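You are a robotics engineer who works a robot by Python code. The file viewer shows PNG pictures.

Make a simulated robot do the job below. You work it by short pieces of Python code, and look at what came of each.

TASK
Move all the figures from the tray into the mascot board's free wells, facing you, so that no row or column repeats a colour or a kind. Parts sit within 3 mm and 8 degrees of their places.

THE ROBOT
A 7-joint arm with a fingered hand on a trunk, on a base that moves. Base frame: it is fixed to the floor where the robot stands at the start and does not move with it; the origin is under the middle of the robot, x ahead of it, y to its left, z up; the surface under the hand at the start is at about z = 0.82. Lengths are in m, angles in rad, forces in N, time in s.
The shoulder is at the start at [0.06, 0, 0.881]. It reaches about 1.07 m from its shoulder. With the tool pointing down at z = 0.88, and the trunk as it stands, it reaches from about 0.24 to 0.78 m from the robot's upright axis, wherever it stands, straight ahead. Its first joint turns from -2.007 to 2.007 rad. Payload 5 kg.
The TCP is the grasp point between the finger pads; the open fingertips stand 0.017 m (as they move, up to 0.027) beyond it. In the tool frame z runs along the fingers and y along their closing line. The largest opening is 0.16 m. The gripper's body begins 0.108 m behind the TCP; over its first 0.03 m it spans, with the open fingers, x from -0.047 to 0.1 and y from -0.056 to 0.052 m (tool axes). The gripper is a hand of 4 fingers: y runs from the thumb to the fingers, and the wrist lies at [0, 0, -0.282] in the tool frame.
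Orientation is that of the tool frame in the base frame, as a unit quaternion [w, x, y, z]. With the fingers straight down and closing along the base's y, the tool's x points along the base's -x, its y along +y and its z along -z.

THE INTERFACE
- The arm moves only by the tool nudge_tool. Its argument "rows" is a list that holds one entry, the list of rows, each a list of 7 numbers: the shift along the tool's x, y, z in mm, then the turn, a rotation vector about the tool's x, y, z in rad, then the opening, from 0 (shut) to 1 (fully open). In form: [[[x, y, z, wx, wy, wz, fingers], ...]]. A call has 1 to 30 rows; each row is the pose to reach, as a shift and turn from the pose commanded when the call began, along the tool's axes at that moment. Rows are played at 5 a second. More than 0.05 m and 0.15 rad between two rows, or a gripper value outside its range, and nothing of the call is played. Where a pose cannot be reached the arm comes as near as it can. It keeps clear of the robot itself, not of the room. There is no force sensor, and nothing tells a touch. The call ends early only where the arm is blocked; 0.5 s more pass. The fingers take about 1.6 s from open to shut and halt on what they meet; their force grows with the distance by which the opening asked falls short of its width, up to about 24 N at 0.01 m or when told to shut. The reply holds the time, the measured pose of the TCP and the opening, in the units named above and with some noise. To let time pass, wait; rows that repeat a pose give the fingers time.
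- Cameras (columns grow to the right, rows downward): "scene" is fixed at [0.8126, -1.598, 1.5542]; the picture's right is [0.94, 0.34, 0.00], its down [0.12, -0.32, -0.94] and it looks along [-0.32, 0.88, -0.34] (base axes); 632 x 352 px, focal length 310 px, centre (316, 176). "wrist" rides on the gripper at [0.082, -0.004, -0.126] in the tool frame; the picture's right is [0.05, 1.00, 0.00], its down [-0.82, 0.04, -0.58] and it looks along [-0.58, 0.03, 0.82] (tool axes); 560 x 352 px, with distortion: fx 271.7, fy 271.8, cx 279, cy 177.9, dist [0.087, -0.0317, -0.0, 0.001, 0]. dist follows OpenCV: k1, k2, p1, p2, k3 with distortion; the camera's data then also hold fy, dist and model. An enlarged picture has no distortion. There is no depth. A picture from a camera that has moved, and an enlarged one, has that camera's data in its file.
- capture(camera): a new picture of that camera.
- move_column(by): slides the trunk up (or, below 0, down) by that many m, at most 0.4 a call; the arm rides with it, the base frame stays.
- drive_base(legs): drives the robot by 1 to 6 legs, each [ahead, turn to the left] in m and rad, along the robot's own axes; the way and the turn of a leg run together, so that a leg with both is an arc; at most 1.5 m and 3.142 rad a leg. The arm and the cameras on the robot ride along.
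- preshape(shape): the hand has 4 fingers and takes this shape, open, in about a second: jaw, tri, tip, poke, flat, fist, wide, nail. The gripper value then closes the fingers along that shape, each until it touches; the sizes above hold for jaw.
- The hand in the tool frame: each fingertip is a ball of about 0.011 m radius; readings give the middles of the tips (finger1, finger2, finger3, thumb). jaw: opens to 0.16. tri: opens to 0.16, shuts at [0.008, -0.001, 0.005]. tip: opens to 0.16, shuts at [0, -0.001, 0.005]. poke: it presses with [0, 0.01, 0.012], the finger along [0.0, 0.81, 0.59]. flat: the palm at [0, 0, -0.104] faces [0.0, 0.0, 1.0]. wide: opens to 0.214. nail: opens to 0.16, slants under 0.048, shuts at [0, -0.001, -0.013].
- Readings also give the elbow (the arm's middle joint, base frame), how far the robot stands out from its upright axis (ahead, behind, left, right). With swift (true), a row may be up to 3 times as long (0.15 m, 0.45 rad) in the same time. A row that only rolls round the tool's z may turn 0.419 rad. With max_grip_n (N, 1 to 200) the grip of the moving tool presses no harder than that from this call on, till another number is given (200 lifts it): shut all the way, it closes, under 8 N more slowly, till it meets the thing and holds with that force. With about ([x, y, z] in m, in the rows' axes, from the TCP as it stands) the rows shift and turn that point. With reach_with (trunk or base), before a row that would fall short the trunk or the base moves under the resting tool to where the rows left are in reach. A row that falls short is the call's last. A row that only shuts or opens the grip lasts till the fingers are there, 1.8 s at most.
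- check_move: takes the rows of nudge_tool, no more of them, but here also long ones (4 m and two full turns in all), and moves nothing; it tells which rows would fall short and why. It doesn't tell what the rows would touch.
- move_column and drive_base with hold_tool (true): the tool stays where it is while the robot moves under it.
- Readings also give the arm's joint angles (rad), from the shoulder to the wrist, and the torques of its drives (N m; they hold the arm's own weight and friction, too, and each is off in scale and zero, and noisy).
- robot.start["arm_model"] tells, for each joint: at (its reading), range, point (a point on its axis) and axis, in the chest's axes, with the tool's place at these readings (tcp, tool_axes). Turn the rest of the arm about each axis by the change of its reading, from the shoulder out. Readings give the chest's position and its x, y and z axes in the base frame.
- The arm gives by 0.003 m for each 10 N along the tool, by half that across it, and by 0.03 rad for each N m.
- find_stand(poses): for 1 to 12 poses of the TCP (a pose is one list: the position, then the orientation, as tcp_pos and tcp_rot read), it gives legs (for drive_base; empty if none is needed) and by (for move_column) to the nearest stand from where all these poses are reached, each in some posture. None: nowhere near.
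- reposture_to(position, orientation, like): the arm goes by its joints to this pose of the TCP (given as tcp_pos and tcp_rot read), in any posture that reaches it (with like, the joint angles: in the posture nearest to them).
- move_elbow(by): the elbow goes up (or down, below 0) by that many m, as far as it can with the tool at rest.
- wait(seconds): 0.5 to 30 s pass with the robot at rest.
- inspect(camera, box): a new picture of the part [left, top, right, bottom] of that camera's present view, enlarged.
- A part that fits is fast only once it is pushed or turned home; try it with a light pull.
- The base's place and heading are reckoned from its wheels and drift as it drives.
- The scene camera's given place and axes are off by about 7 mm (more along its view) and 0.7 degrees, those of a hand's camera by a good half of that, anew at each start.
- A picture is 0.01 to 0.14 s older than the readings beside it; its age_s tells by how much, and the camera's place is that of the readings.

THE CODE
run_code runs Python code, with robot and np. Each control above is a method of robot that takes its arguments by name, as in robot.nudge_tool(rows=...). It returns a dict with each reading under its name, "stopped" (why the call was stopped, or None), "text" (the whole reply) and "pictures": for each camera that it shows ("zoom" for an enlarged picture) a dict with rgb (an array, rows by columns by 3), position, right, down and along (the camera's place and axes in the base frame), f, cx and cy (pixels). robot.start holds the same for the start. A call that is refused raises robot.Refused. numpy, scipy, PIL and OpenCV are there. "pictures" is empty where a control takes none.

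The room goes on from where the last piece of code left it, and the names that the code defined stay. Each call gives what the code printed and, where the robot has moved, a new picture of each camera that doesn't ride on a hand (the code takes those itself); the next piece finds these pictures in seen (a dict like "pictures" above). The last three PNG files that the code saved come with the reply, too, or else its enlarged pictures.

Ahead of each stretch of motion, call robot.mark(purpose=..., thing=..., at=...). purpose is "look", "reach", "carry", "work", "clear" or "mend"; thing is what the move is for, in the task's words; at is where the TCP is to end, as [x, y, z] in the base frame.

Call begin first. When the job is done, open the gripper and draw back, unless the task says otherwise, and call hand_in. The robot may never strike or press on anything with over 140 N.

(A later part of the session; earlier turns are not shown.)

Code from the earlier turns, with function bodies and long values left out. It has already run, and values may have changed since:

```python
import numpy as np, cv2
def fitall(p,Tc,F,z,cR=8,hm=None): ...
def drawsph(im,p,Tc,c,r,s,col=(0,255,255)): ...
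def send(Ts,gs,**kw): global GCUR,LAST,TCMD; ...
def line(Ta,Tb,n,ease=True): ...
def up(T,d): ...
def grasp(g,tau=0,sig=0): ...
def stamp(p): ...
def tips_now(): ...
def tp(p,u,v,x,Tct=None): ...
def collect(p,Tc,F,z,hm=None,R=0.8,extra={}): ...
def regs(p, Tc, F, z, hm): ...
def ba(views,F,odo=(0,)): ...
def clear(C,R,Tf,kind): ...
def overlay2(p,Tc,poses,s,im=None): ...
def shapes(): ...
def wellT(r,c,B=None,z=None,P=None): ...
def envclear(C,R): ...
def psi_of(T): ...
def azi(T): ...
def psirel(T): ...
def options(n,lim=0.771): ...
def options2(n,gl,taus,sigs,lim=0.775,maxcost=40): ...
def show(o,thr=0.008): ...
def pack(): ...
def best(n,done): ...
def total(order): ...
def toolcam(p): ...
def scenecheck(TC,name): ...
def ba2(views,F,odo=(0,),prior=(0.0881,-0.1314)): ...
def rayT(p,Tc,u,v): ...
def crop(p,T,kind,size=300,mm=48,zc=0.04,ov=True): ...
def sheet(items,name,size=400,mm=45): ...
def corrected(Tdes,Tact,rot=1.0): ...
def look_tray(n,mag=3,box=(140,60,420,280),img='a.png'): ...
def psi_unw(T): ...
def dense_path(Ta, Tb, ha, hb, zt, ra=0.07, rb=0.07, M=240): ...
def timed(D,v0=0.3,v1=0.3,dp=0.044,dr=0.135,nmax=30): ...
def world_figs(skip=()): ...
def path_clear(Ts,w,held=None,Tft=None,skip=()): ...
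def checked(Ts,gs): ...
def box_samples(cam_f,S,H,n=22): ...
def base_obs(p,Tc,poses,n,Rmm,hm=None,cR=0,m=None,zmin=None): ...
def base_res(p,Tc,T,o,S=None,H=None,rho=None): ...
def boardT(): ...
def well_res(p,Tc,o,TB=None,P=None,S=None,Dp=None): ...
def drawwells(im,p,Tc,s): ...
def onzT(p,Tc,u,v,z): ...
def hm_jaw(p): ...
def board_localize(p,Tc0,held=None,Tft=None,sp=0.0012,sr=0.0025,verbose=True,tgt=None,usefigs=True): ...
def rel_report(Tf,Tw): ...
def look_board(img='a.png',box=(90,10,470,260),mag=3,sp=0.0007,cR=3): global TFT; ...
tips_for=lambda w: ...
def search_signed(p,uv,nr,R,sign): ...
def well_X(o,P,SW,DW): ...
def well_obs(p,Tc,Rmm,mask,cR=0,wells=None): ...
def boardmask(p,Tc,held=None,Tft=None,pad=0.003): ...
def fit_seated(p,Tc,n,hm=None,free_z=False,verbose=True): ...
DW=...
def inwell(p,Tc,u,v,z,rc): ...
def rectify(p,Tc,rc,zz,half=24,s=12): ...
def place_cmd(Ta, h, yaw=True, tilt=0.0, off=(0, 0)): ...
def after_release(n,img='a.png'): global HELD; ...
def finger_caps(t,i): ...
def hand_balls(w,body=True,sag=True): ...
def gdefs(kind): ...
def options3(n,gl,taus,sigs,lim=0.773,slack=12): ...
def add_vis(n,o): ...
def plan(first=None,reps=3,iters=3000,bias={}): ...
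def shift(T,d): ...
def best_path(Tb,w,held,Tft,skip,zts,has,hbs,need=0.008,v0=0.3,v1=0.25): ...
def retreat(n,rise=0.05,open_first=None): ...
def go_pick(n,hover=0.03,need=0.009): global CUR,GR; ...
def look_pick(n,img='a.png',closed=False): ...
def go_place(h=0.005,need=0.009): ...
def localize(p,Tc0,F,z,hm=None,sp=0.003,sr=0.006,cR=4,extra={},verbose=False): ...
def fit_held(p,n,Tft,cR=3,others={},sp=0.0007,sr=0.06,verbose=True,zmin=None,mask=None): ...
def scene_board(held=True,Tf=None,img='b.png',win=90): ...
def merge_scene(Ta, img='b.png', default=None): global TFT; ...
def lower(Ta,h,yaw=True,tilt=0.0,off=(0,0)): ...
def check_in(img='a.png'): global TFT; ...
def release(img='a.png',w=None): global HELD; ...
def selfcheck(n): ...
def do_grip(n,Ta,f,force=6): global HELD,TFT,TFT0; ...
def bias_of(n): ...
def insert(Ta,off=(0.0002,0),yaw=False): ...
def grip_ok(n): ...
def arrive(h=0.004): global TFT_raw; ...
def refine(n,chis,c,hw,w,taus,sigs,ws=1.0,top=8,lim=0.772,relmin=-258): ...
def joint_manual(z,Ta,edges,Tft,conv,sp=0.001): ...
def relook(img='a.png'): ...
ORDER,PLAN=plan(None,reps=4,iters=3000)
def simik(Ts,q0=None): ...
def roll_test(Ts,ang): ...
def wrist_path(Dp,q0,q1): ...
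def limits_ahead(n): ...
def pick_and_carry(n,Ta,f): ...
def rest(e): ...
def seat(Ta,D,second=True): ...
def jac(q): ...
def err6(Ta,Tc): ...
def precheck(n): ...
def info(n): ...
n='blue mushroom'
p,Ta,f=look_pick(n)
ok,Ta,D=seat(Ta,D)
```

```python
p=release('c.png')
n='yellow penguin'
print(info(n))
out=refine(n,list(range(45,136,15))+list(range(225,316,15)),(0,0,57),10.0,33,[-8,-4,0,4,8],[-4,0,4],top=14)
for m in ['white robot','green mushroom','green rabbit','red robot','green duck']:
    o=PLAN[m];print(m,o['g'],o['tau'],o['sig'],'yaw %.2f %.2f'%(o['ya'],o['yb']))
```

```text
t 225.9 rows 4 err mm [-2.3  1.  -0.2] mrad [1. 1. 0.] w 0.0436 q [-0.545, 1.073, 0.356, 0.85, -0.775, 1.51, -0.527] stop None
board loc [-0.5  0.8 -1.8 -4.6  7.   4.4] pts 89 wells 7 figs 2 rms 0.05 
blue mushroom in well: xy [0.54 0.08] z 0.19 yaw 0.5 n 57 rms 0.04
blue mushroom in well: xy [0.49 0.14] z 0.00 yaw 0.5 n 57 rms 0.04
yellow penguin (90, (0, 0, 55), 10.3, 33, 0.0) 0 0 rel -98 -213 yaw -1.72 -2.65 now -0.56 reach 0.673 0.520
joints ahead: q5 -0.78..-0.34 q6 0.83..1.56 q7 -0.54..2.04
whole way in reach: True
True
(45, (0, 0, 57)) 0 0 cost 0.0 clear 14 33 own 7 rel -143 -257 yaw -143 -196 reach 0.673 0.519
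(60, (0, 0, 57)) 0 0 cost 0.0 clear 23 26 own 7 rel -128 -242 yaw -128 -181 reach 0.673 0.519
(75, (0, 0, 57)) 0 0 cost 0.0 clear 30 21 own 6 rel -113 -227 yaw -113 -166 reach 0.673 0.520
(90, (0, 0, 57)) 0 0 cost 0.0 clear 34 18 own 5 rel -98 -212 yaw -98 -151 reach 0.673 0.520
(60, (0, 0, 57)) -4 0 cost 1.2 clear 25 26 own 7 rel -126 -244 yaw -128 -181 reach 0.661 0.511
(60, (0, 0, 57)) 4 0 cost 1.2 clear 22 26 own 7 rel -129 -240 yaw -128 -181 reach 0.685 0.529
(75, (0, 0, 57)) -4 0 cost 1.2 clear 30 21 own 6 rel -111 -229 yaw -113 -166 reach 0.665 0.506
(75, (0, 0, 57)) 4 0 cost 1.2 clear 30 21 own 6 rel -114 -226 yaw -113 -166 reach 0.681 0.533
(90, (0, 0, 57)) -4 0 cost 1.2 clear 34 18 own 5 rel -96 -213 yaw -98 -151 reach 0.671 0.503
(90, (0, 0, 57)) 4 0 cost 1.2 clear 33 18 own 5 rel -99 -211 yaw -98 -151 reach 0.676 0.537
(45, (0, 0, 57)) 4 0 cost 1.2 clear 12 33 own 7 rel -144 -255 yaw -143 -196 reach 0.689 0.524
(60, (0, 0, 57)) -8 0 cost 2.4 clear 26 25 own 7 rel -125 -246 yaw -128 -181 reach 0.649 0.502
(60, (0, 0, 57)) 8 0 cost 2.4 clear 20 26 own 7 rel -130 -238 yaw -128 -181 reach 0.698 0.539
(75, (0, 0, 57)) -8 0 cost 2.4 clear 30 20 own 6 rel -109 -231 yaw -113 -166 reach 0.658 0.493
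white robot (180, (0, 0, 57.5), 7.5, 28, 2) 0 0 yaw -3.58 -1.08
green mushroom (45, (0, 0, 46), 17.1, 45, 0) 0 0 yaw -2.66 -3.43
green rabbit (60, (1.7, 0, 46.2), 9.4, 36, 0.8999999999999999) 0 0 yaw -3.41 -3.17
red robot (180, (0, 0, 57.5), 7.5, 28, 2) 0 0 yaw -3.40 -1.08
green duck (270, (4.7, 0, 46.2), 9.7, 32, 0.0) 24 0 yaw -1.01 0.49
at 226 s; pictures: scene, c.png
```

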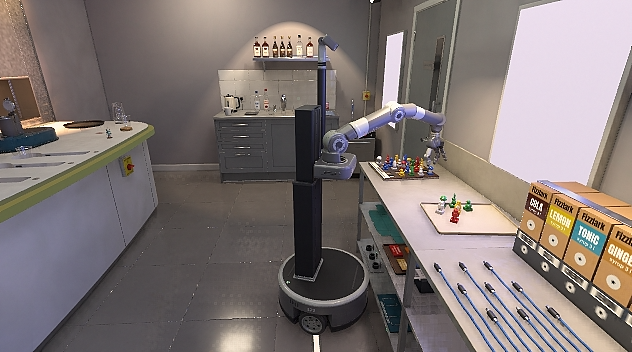

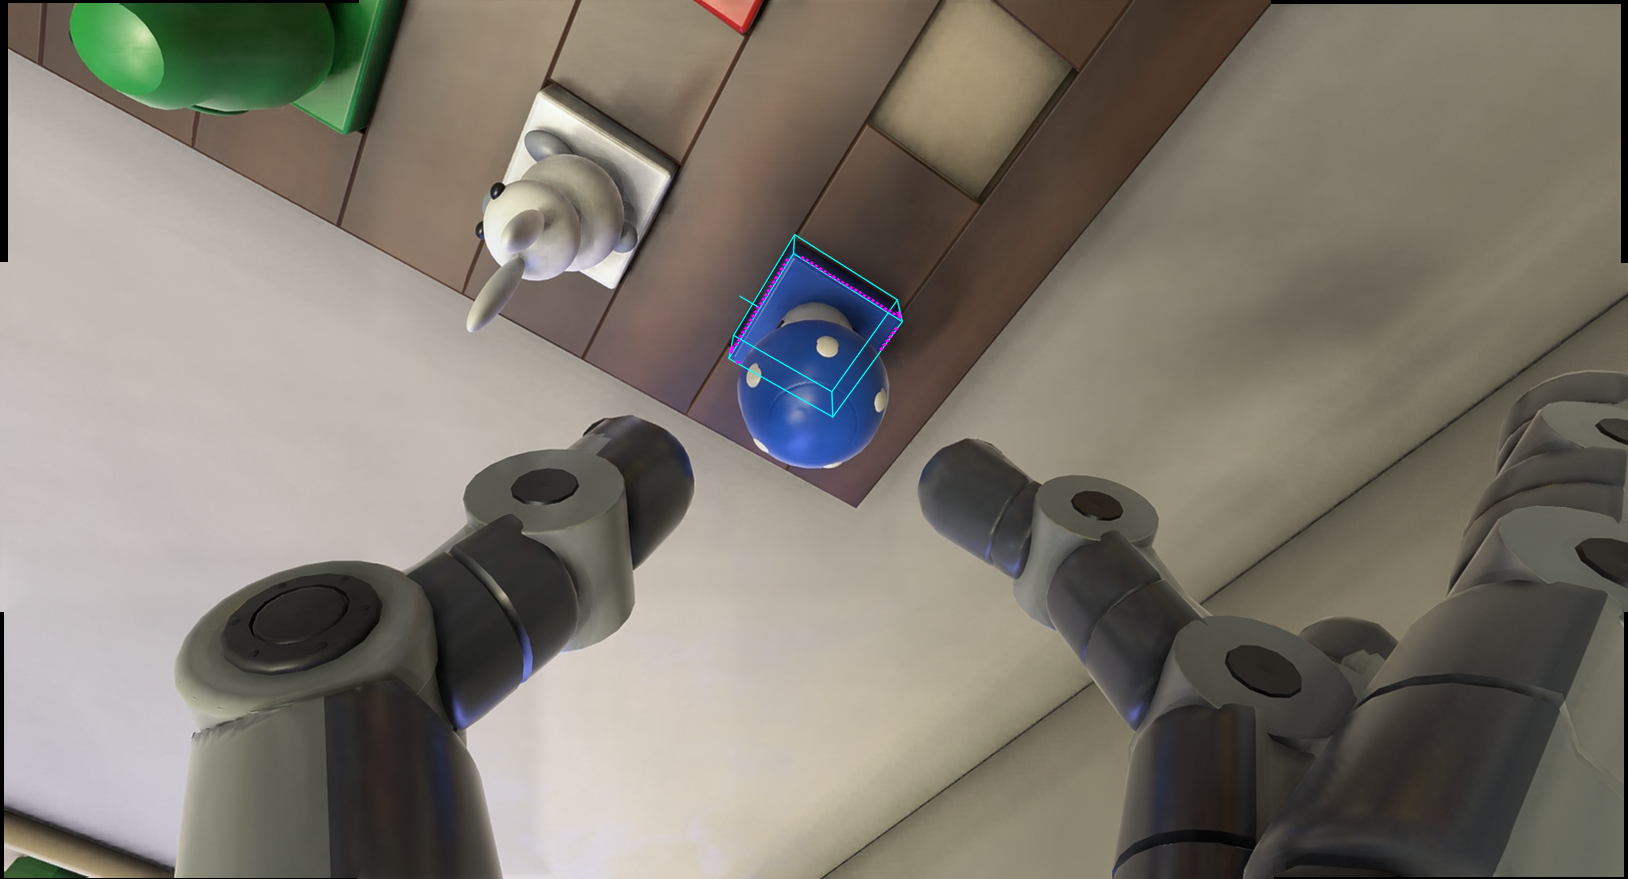

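```python
PLAN[n]=[o for o in out if o['g'][0]==60 and o['tau']==0 and o['sig']==0][0]
if info(n):
    go_pick(n)
    p,Ta,f=look_pick(n)
```

```text
yellow penguin (60, (0, 0, 57), 10.0, 33, 0) 0 0 rel -128 -243 yaw -2.25 -3.17 now -0.56 reach 0.673 0.519
joints ahead: q5 -0.78..-0.27 q6 0.83..1.56 q7 -0.54..2.49
whole way in reach: True
path rows 17 clear 25.3 mm ('blue mushroom', 0) env 58 reach 0.746
t 229.8 rows 17 err mm [-1.9  0.2  1.3] mrad [-1.  2.  6.] w 0.0346 q [0.138, 0.84, 0.047, 1.276, -0.375, 1.211, 0.349] stop None
loc 4 [ 1.1 -0.4  0.1  0.3  1.2 -0.8] rms 0.09
fig vs map [-0.06  0.06 -0.11] rms 0.03 n 113 actual-cmd [-0.9 -0.9 -0.3] [-3.  6.  7.]
at 230 s; pictures: scene, a.png
```

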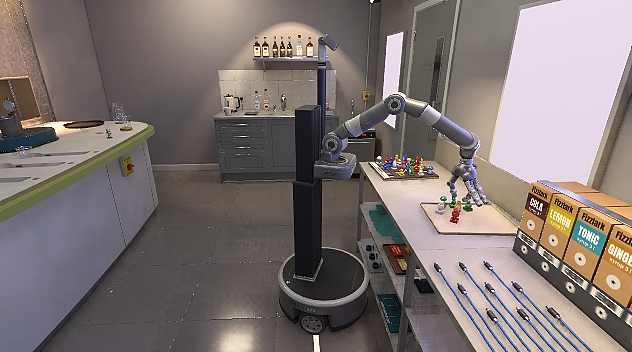

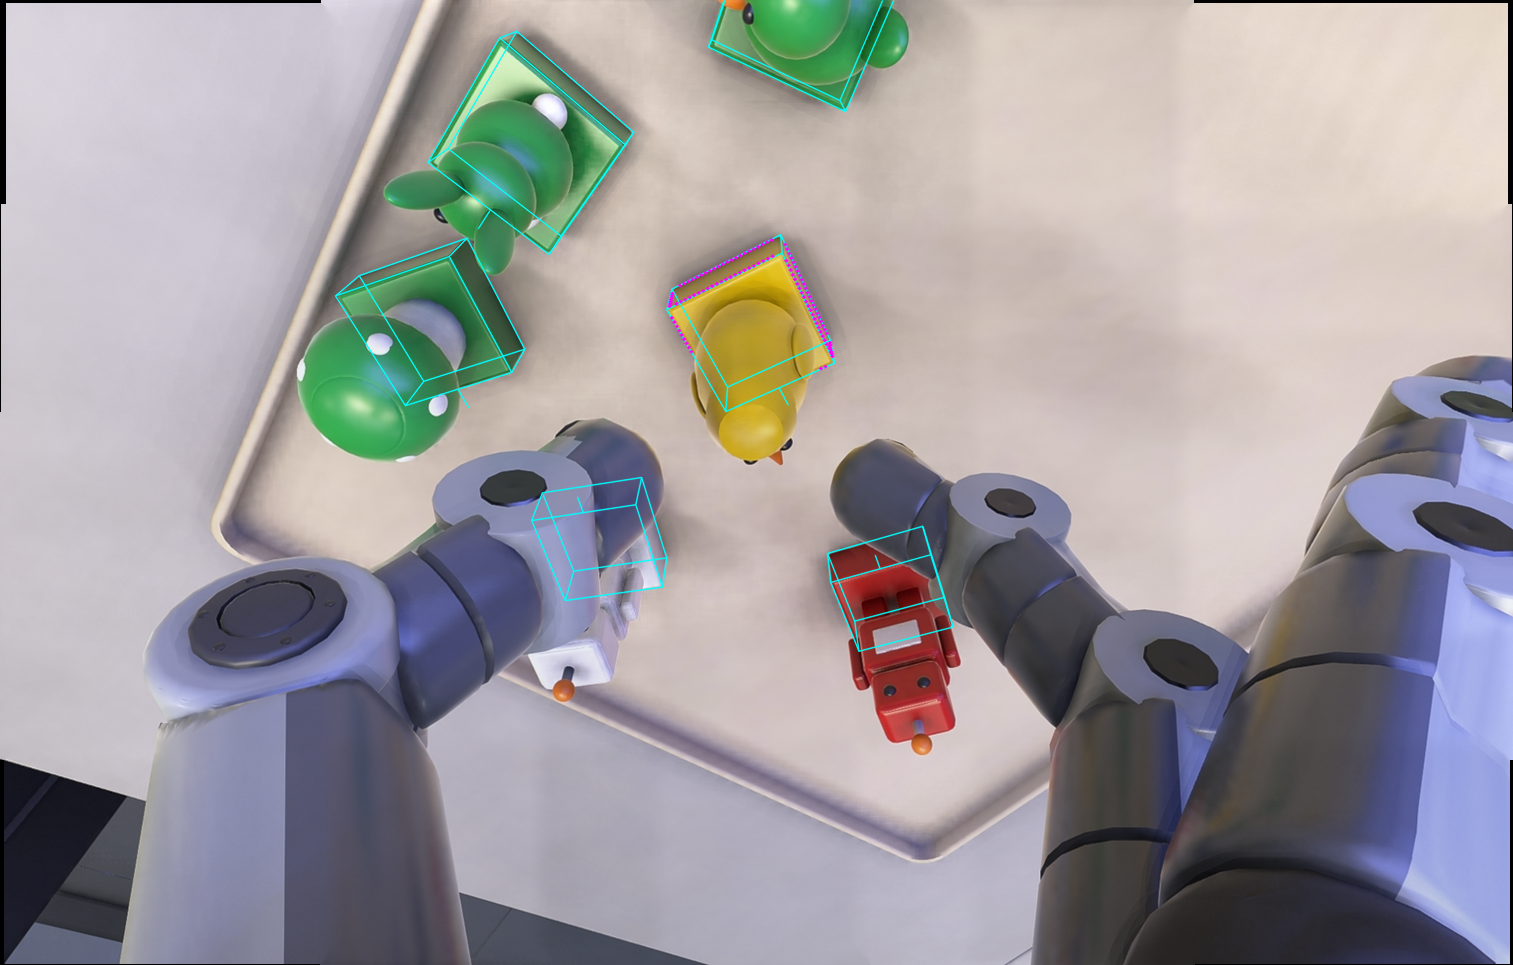

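```python
p,Ta,D=pick_and_carry(n,Ta,f)
```

```text
t 232.3 rows 5 err mm [-2.  -0.2 -0.7] mrad [-2.  5.  4.] w 0.0172 q [0.134, 0.883, 0.045, 1.278, -0.358, 1.154, 0.379] stop None
tips [[0.03, 0.106, -0.001], [-0.0003, 0.0178, 0.0056], [-0.0303, 0.1116, -0.0051], [-0.0003, -0.0225, 0.0041]]
loc 3 [ 0.8 -0.2 -0.5 -0.   0.9 -0.8] rms 0.09
fig vs map [-0.77  0.56 -0.53] rms 0.02 n 111 actual-cmd [-0.4 -1.  -0.8] [-4.  8.  4.]
pinch point in tool [-0.28 -1.79  4.37]
held shift mm [-0.34  0.47 -0.37] turn deg [0.5 0.6 0.1] base moved [ 0.21 -0.06 -0.38] rms 0.02 n 112
grip: off [-0.6 -0.8 -0.8] turned 1.1 width 0.0172
path rows 21 clear 24.4 mm ('green rabbit', 0) env 153 reach 0.679
t 237.0 rows 21 err mm [-2.2 -1.3 -0.3] mrad [3. 3. 5.] w 0.0171 q [-0.892, 0.524, 0.082, 1.892, -0.265, 0.86, 2.45] stop None
tips [[0.0299, 0.1065, 0.0], [0.0005, 0.018, 0.0084], [-0.0299, 0.0999, 0.0025], [-0.0003, -0.0225, 0.0041]]
held shift mm [-0.06  0.08 -0.24] turn deg [0.6 0.7 0.3] base moved [ 0.64 -0.48 -0.26] rms 0.02 n 111
board loc [ 0.1 -0.2 -2.3 -2.1 -1.6 -1.9] pts 206 wells 10 figs 7 rms 0.06 target pts 21 res 0.09
actual-cmd [-0.8  -2.17  1.7 ] [6. 5. 5.]
base vs well: xy [1.3  1.48] above floor 9.7 tilt [-0.6  0.8] yaw -0.1 play left -0.78
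scene wells rms 0.09 n 55
scene: right/up -0.36 -0.15  along ray 0.28 (sd 0.41, n 59) used 0.70
base vs well: xy [1.58 1.34] above floor 9.1 tilt [-0.6  0.8] yaw -0.1 play left -0.87
at 237 s; pictures: scene, c.png, a.png, b.png
```

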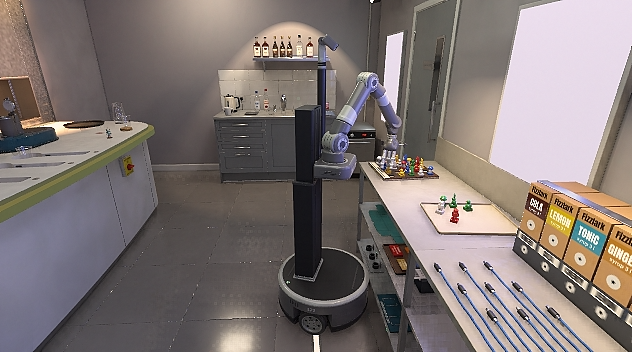

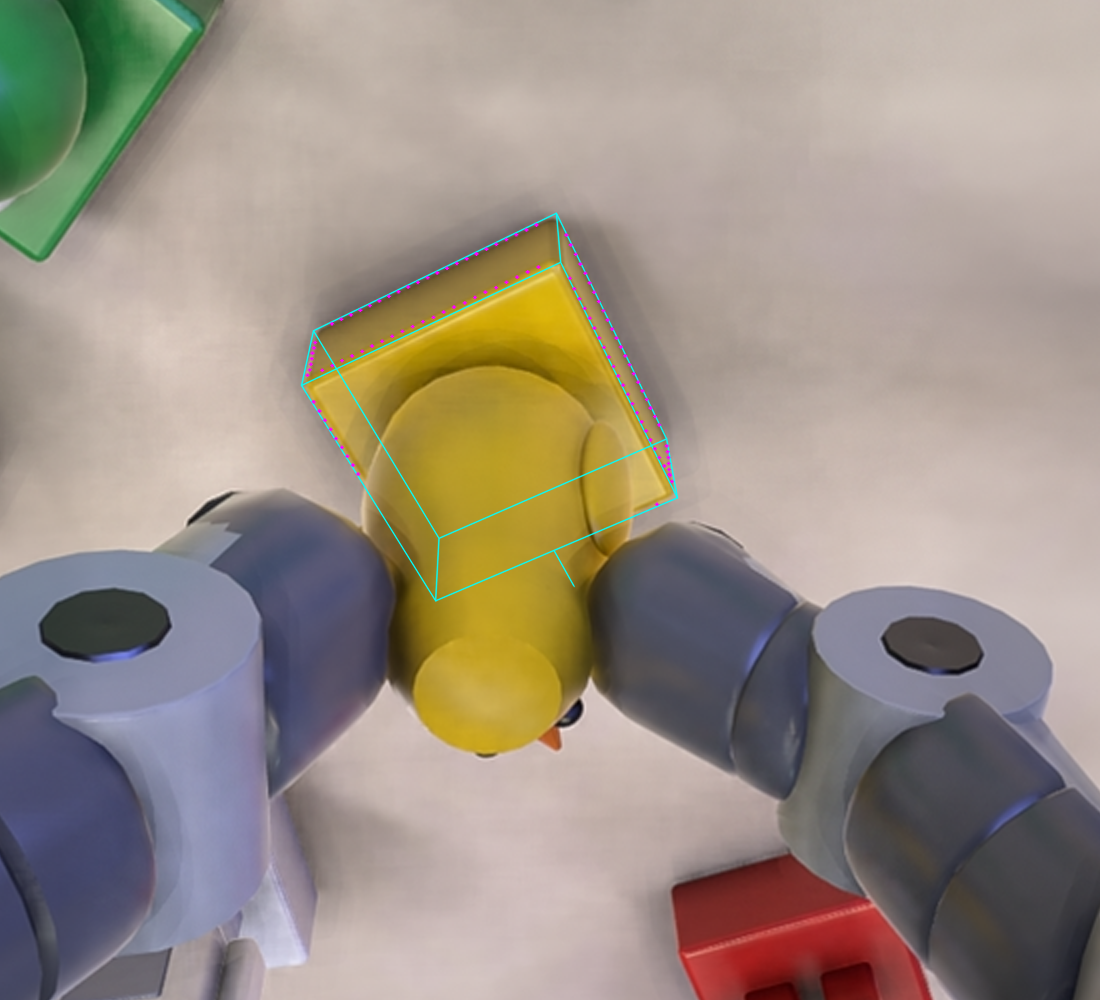

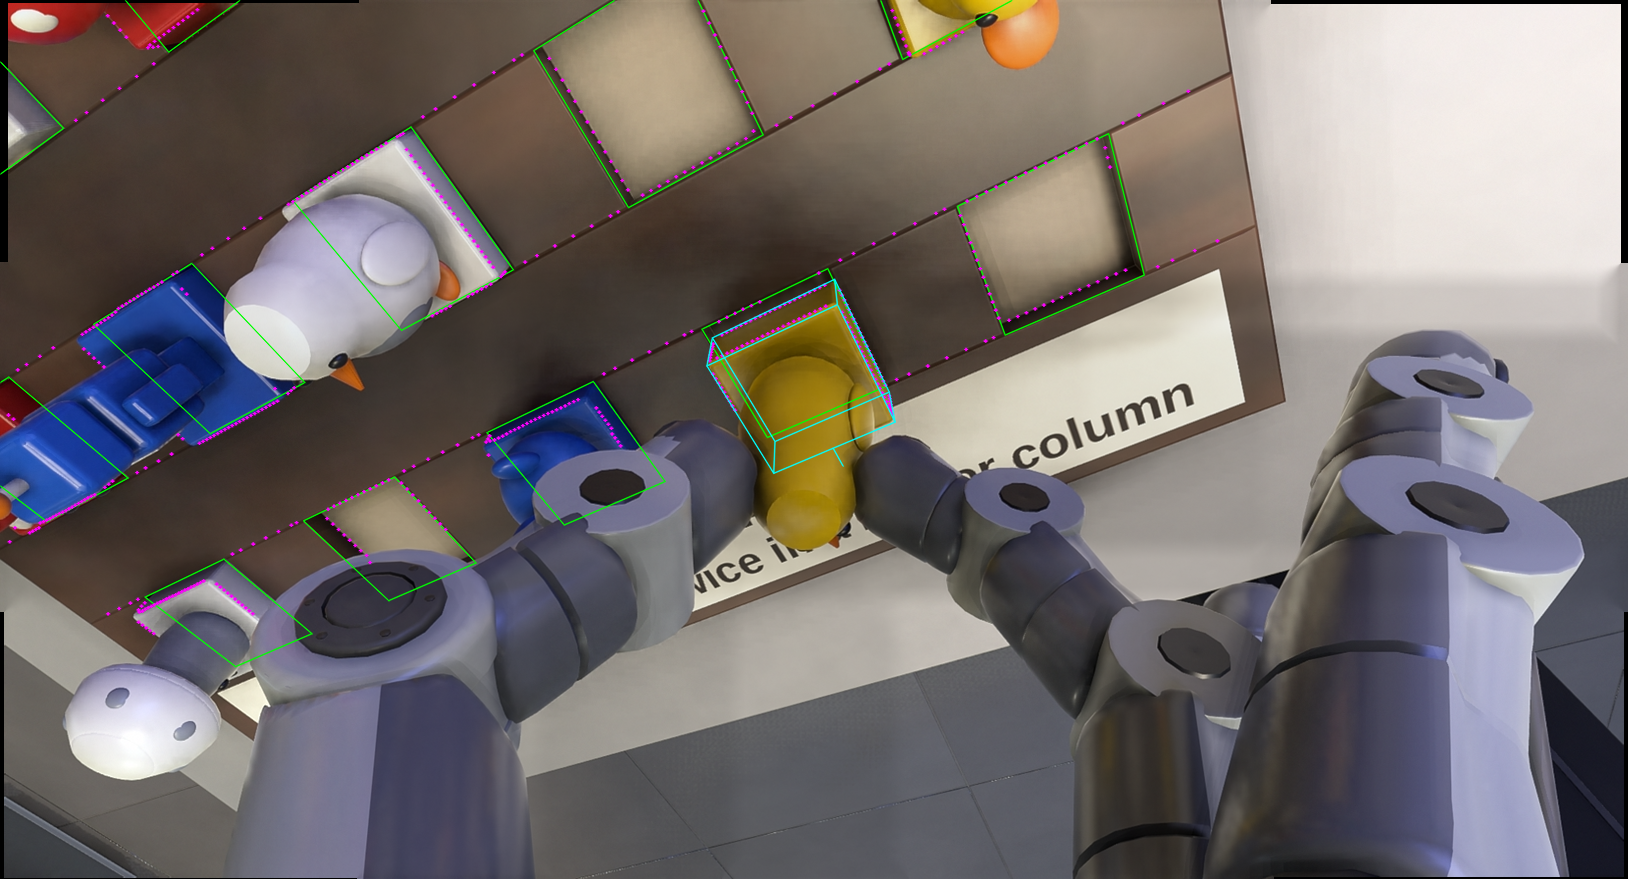

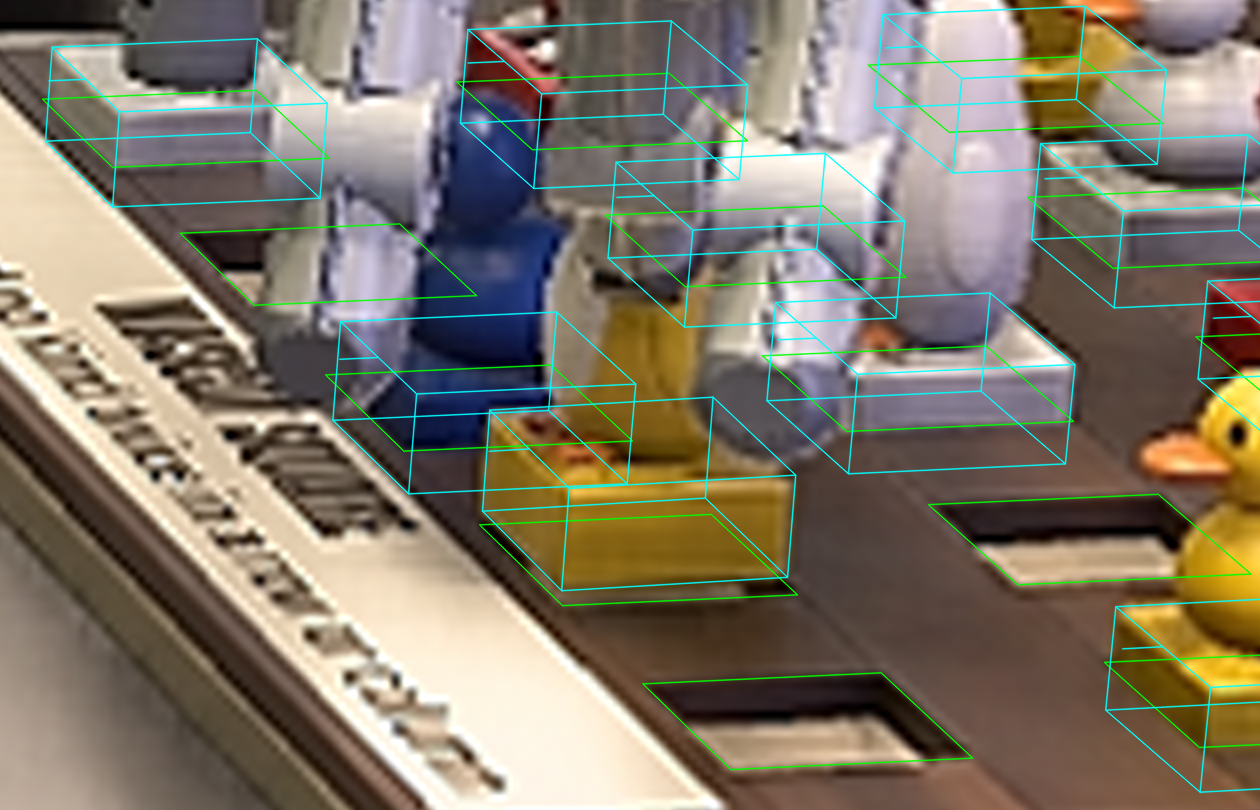

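```python
lower(Ta,DW+0.0012,off=0.36*D[:2,3])
p,Ta,D=relook('c.png')
if np.abs(D[:2,3]).max()<0.0011: ok,Ta,D=seat(Ta,D,second=False)
```

```text
t 237.7 rows 3 err mm [-2.5 -1.1  0.5] mrad [3. 3. 3.] w 0.0171 q [-0.894, 0.527, 0.082, 1.887, -0.267, 0.862, 2.452] stop None
board loc [ 1.3 -1.4 -1.3  0.  -0.2 -1.2] pts 209 wells 10 figs 6 rms 0.05 target pts 26 res 0.08
actual-cmd [-0.8  -1.49  2.37]
pinch check: moved [ 0.02  0.02 -0.05]
base vs well: xy [ 0.24 -0.14] above floor 8.6 tilt [-0.6  0.8] yaw -0.1 play left 0.48
t 239.0 rows 4 err mm [-2.3  0.4  1.8] mrad [3. 3. 3.] w 0.0171 q [-0.895, 0.543, 0.08, 1.887, -0.264, 0.845, 2.457] stop None
board loc [ 1.4 -0.4 -3.6  0.4 -2.6 -1.2] pts 191 wells 10 figs 6 rms 0.04 
if it has not moved in the pinch: base vs well: xy [-0.49 -0.76] above floor 1.1 tilt [-0.6  0.9] yaw -0.0 play left -0.05
held shift mm [ 0.12  0.15 -0.05] turn deg [ 0.1  0.2 -0.1] base moved [ 0.28  0.09 -0.05] rms 0.04 n 59
base vs well: xy [-0.69 -0.54] above floor 1.1 tilt [-0.5  1.1] yaw 0.1 play left 0.01
seated tilt 1.2
at 239 s; pictures: scene, c.png, a.png
```

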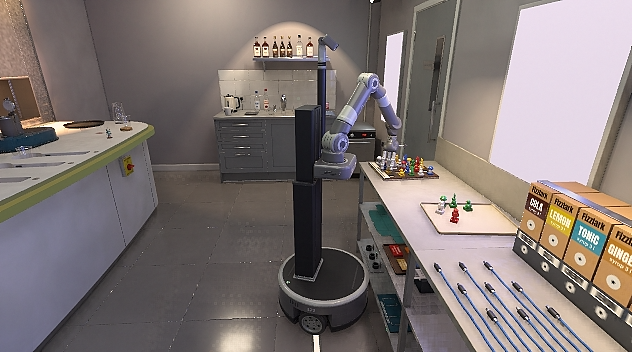

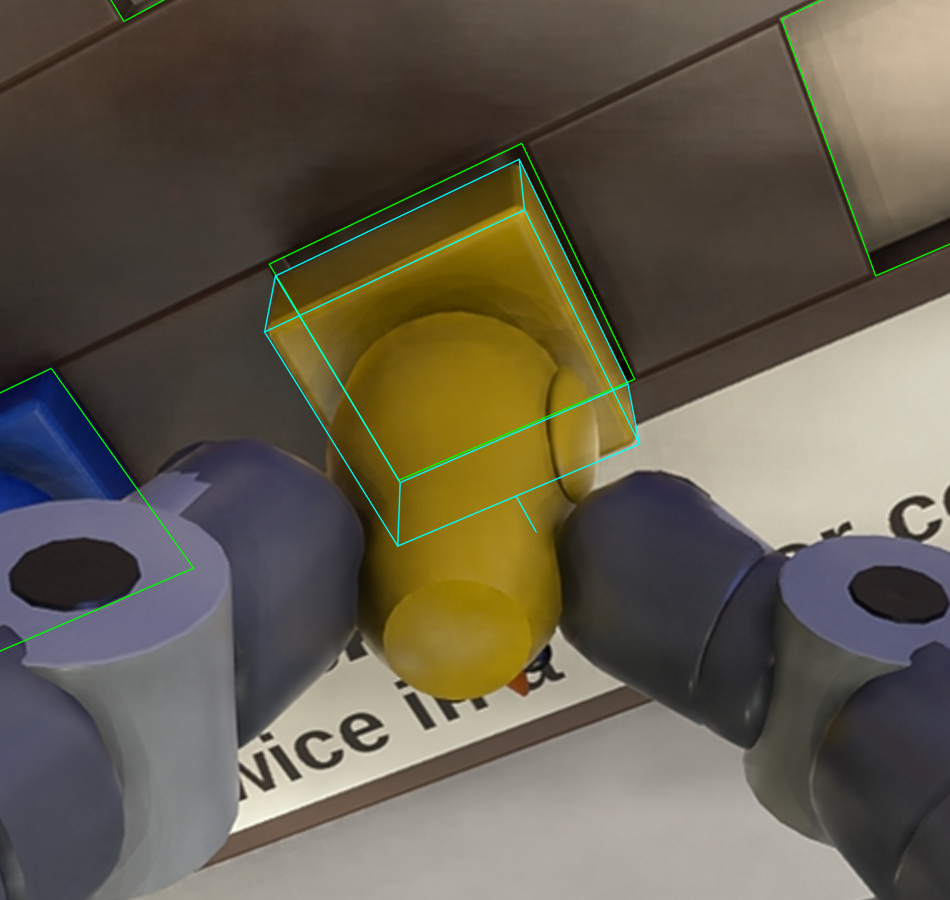

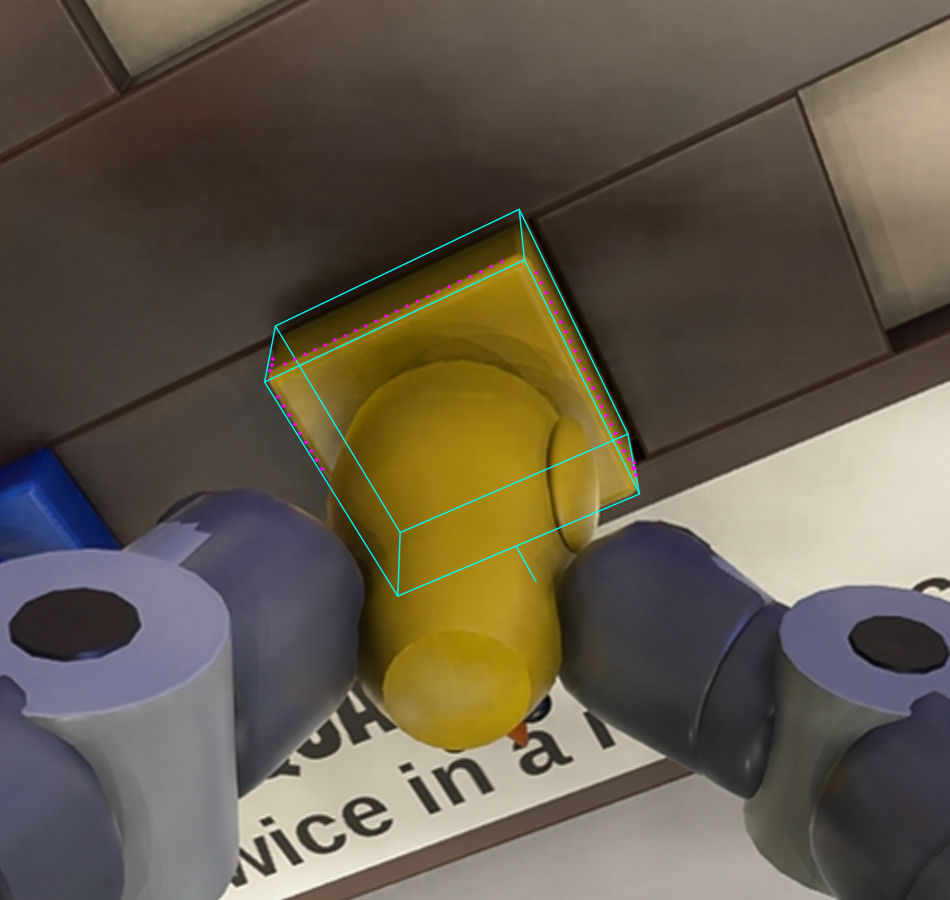

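```python
p=release('c.png')
n='white robot'
print(info(n))
out=refine(n,[0,180],(0,0,57.5),7.5,28,[-8,-4,0,4,8],[-4,0,4],top=4)
out2=refine(n,[90,270],(0,0,58.5),9.5,31,[-16,-8,-4,0,4,8,16],[-8,-4,0,4,8],top=4)
```

```text
t 241.1 rows 4 err mm [-2.1  0.2  2.1] mrad [3. 3. 3.] w 0.0309 q [-0.897, 0.475, 0.079, 1.871, -0.281, 0.942, 2.421] stop None
board loc [ 1.1 -0.2 -1.6 -0.8 -1.2 -2.3] pts 211 wells 11 figs 6 rms 0.05 
yellow penguin in well: xy [ 0.19 -0.  ] z 0.49 yaw 0.1 n 61 rms 0.05
yellow penguin in well: xy [ 0.4  -0.12] z 0.00 yaw 0.1 n 61 rms 0.05
white robot (180, (0, 0, 57.5), 7.5, 28, 2) 0 0 rel -201 -112 yaw -3.58 -1.08 now -3.16 reach 0.591 0.763
joints ahead: q5 -0.79..-0.08 q6 0.94..1.72 q7 -0.06..2.42
whole way in reach: True
True
(180, (0, 0, 57.5)) 0 0 cost 0.0 clear 30 18 own 7 rel -201 -111 yaw -204 -61 reach 0.591 0.763
(180, (0, 0, 57.5)) -4 0 cost 1.2 clear 29 18 own 7 rel -201 -110 yaw -204 -61 reach 0.572 0.756
(180, (0, 0, 57.5)) -8 0 cost 2.4 clear 29 18 own 7 rel -202 -108 yaw -204 -61 reach 0.553 0.749
(180, (0, 0, 57.5)) 4 0 cost 2.9 clear 30 18 own 7 rel -200 -113 yaw -204 -61 reach 0.609 0.770
(270, (0, 0, 58.5)) 16 -8 cost 52.1 clear 2 6 own 3 rel -117 -18 yaw -112 30 reach 0.588 0.674
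(270, (0, 0, 58.5)) 16 -4 cost 73.9 clear -2 3 own 4 rel -117 -21 yaw -113 29 reach 0.606 0.681
(270, (0, 0, 58.5)) 8 -8 cost 76.4 clear -2 5 own 3 rel -115 -18 yaw -113 29 reach 0.570 0.711
(270, (0, 0, 58.5)) 4 -8 cost 87.6 clear -4 5 own 3 rel -113 -18 yaw -114 28 reach 0.562 0.730
at 241 s; pictures: scene, c.png
```

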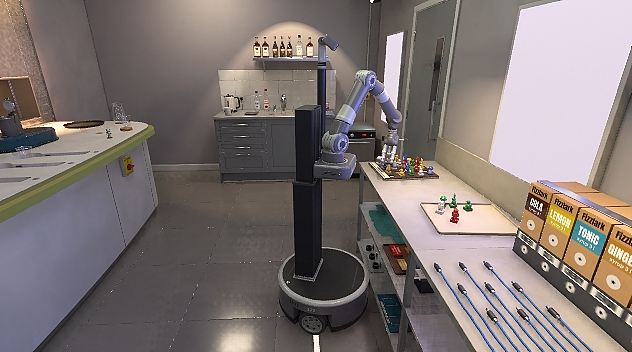

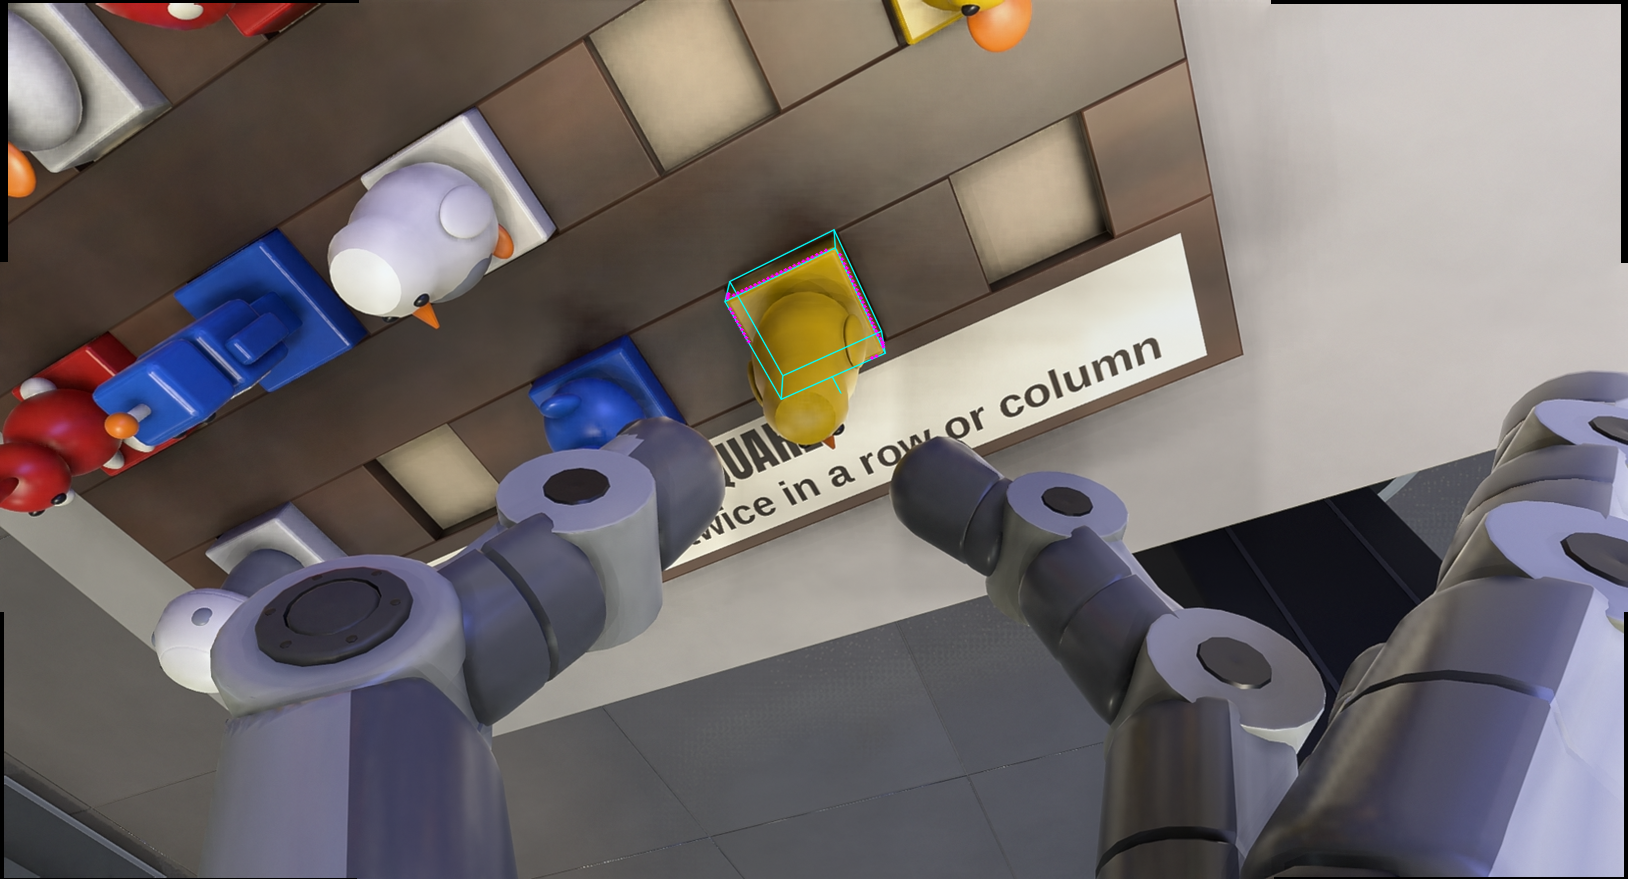

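```python
go_pick(n)
p,Ta,f=look_pick(n)
```

```text
path rows 18 clear 26.2 mm ('yellow penguin', 0) env 259 reach 0.597
t 245.1 rows 18 err mm [-0.5 -0.4 -0.7] mrad [0. 2. 2.] w 0.0273 q [0.017, 0.66, -0.204, 1.627, -0.11, 1.023, 1.541] stop None
loc 3 [ 0.3 -0.1 -1.5  0.4 -0.4  0. ] rms 0.07
fig vs map [-0.01  0.23 -0.25] rms 0.16 n 107 actual-cmd [-0.4 -1.  -0.8] [3. 5. 1.]
at 245 s; pictures: scene, a.png
```

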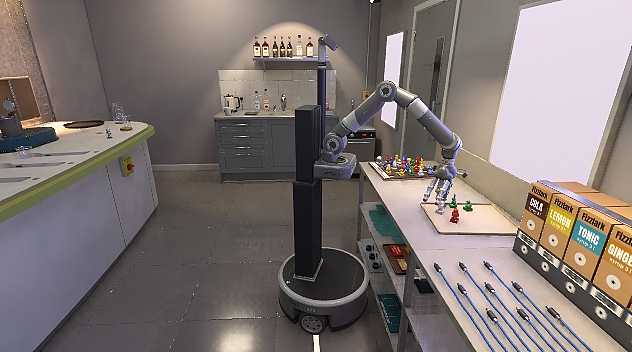

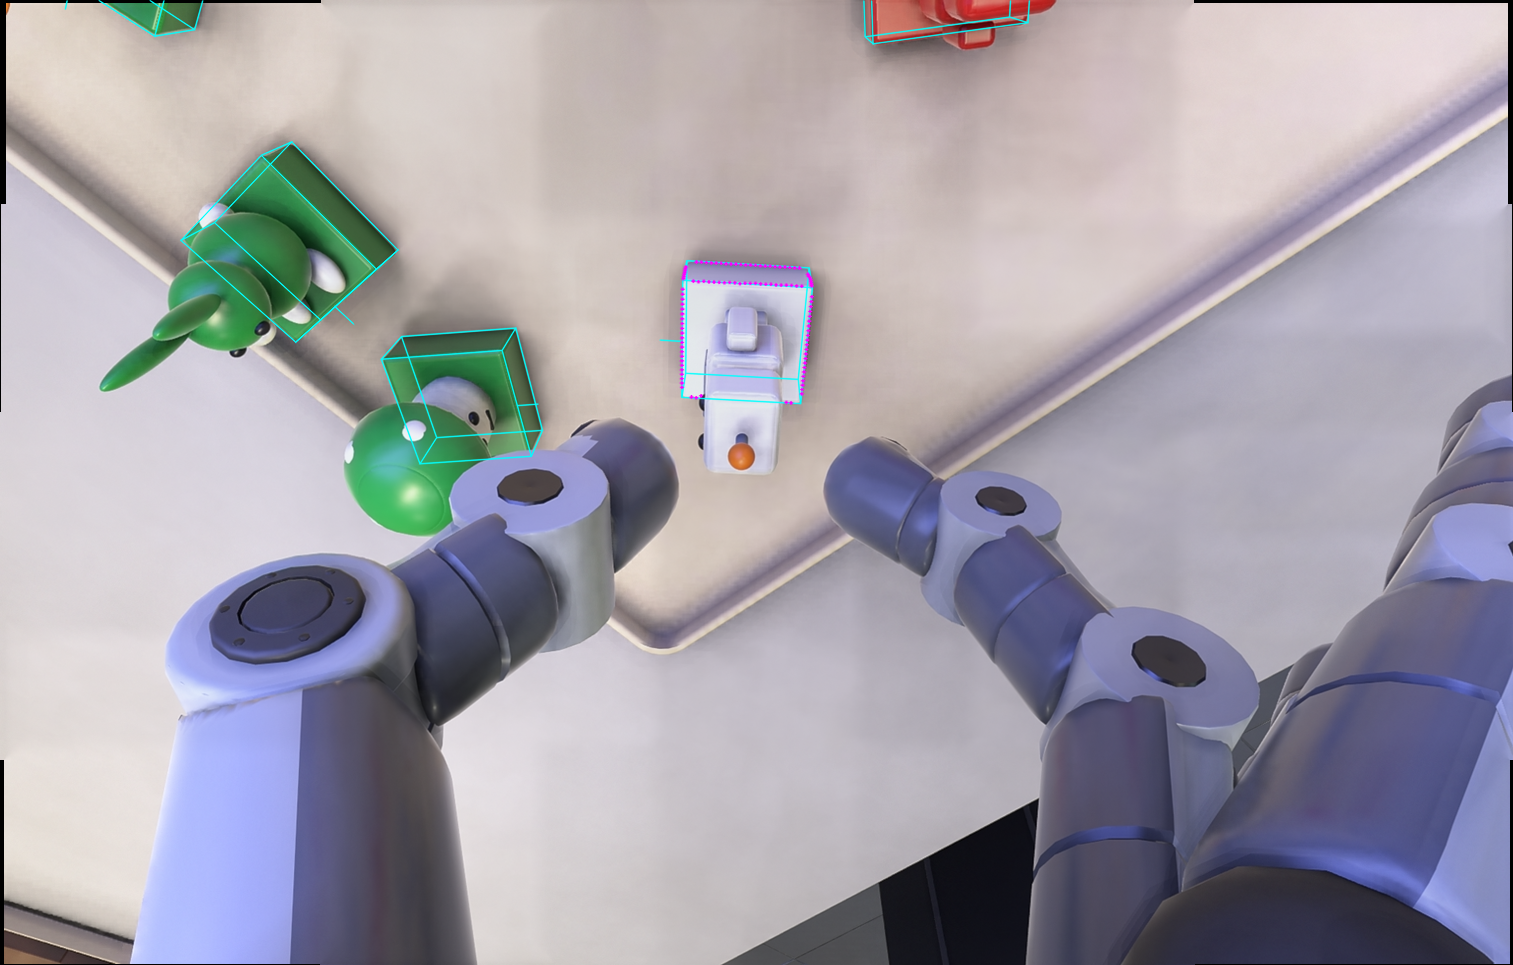

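```python
p,Ta,D=pick_and_carry(n,Ta,f)
```

```text
t 247.5 rows 5 err mm [-0.8 -0.  -0.7] mrad [2. 5. 6.] w 0.0126 q [0.017, 0.703, -0.197, 1.634, -0.08, 0.962, 1.557] stop None
tips [[0.0301, 0.1131, -0.005], [-0.0002, 0.0166, 0.006], [-0.0302, 0.1143, -0.0056], [-0.0003, -0.0188, 0.004]]
fig vs map [0.44 1.39 0.38] rms 0.23 n 95 actual-cmd [-0.2 -1.   0.7] [4. 6. 6.]
pinch point in tool [-0.2  -1.63  6.31]
held shift mm [-0.44  1.08 -1.91] turn deg [1.4 1.3 0.5] base moved [ 0.89 -0.38 -1.97] rms 0.08 n 95
grip: off [-0.6 -0.1 -0.4] turned 2.0 width 0.0126
path rows 25 clear 25.4 mm ('red duck', 24) env 57 reach 0.764
t 253.0 rows 25 err mm [-0.5 -0.1  0.8] mrad [ 5.  2. -1.] w 0.0122 q [-0.681, 1.159, 0.298, 0.717, -0.759, 1.524, 0.044] stop None
tips [[0.0293, 0.0952, 0.004], [-0.0002, 0.0166, 0.006], [-0.0304, 0.0937, 0.0057], [-0.0003, -0.0188, 0.004]]
held shift mm [ 0.65  0.04 -0.69] turn deg [ 0.3 -0.1  0. ] base moved [ 0.56 -0.26 -0.7 ] rms 0.07 n 95
board loc [ 1.7  1.  -1.1 -2.1 -1.  -0.8] pts 94 wells 8 figs 8 rms 0.02 target pts 14 res 0.05
actual-cmd [ 0.97 -0.15  2.13] [1. 2. 1.]
base vs well: xy [-0.15  0.46] above floor 10.6 tilt [ 0.  -0.4] yaw -0.0 play left 0.26
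scene wells rms 0.06 n 62
scene: right/up -0.16 -1.44  along ray 1.49 (sd 0.22, n 78) used 1.44
base vs well: xy [-0.2   1.11] above floor 9.3 tilt [ 0.  -0.4] yaw -0.0 play left -0.39
at 253 s; pictures: scene, c.png, a.png, b.png
```

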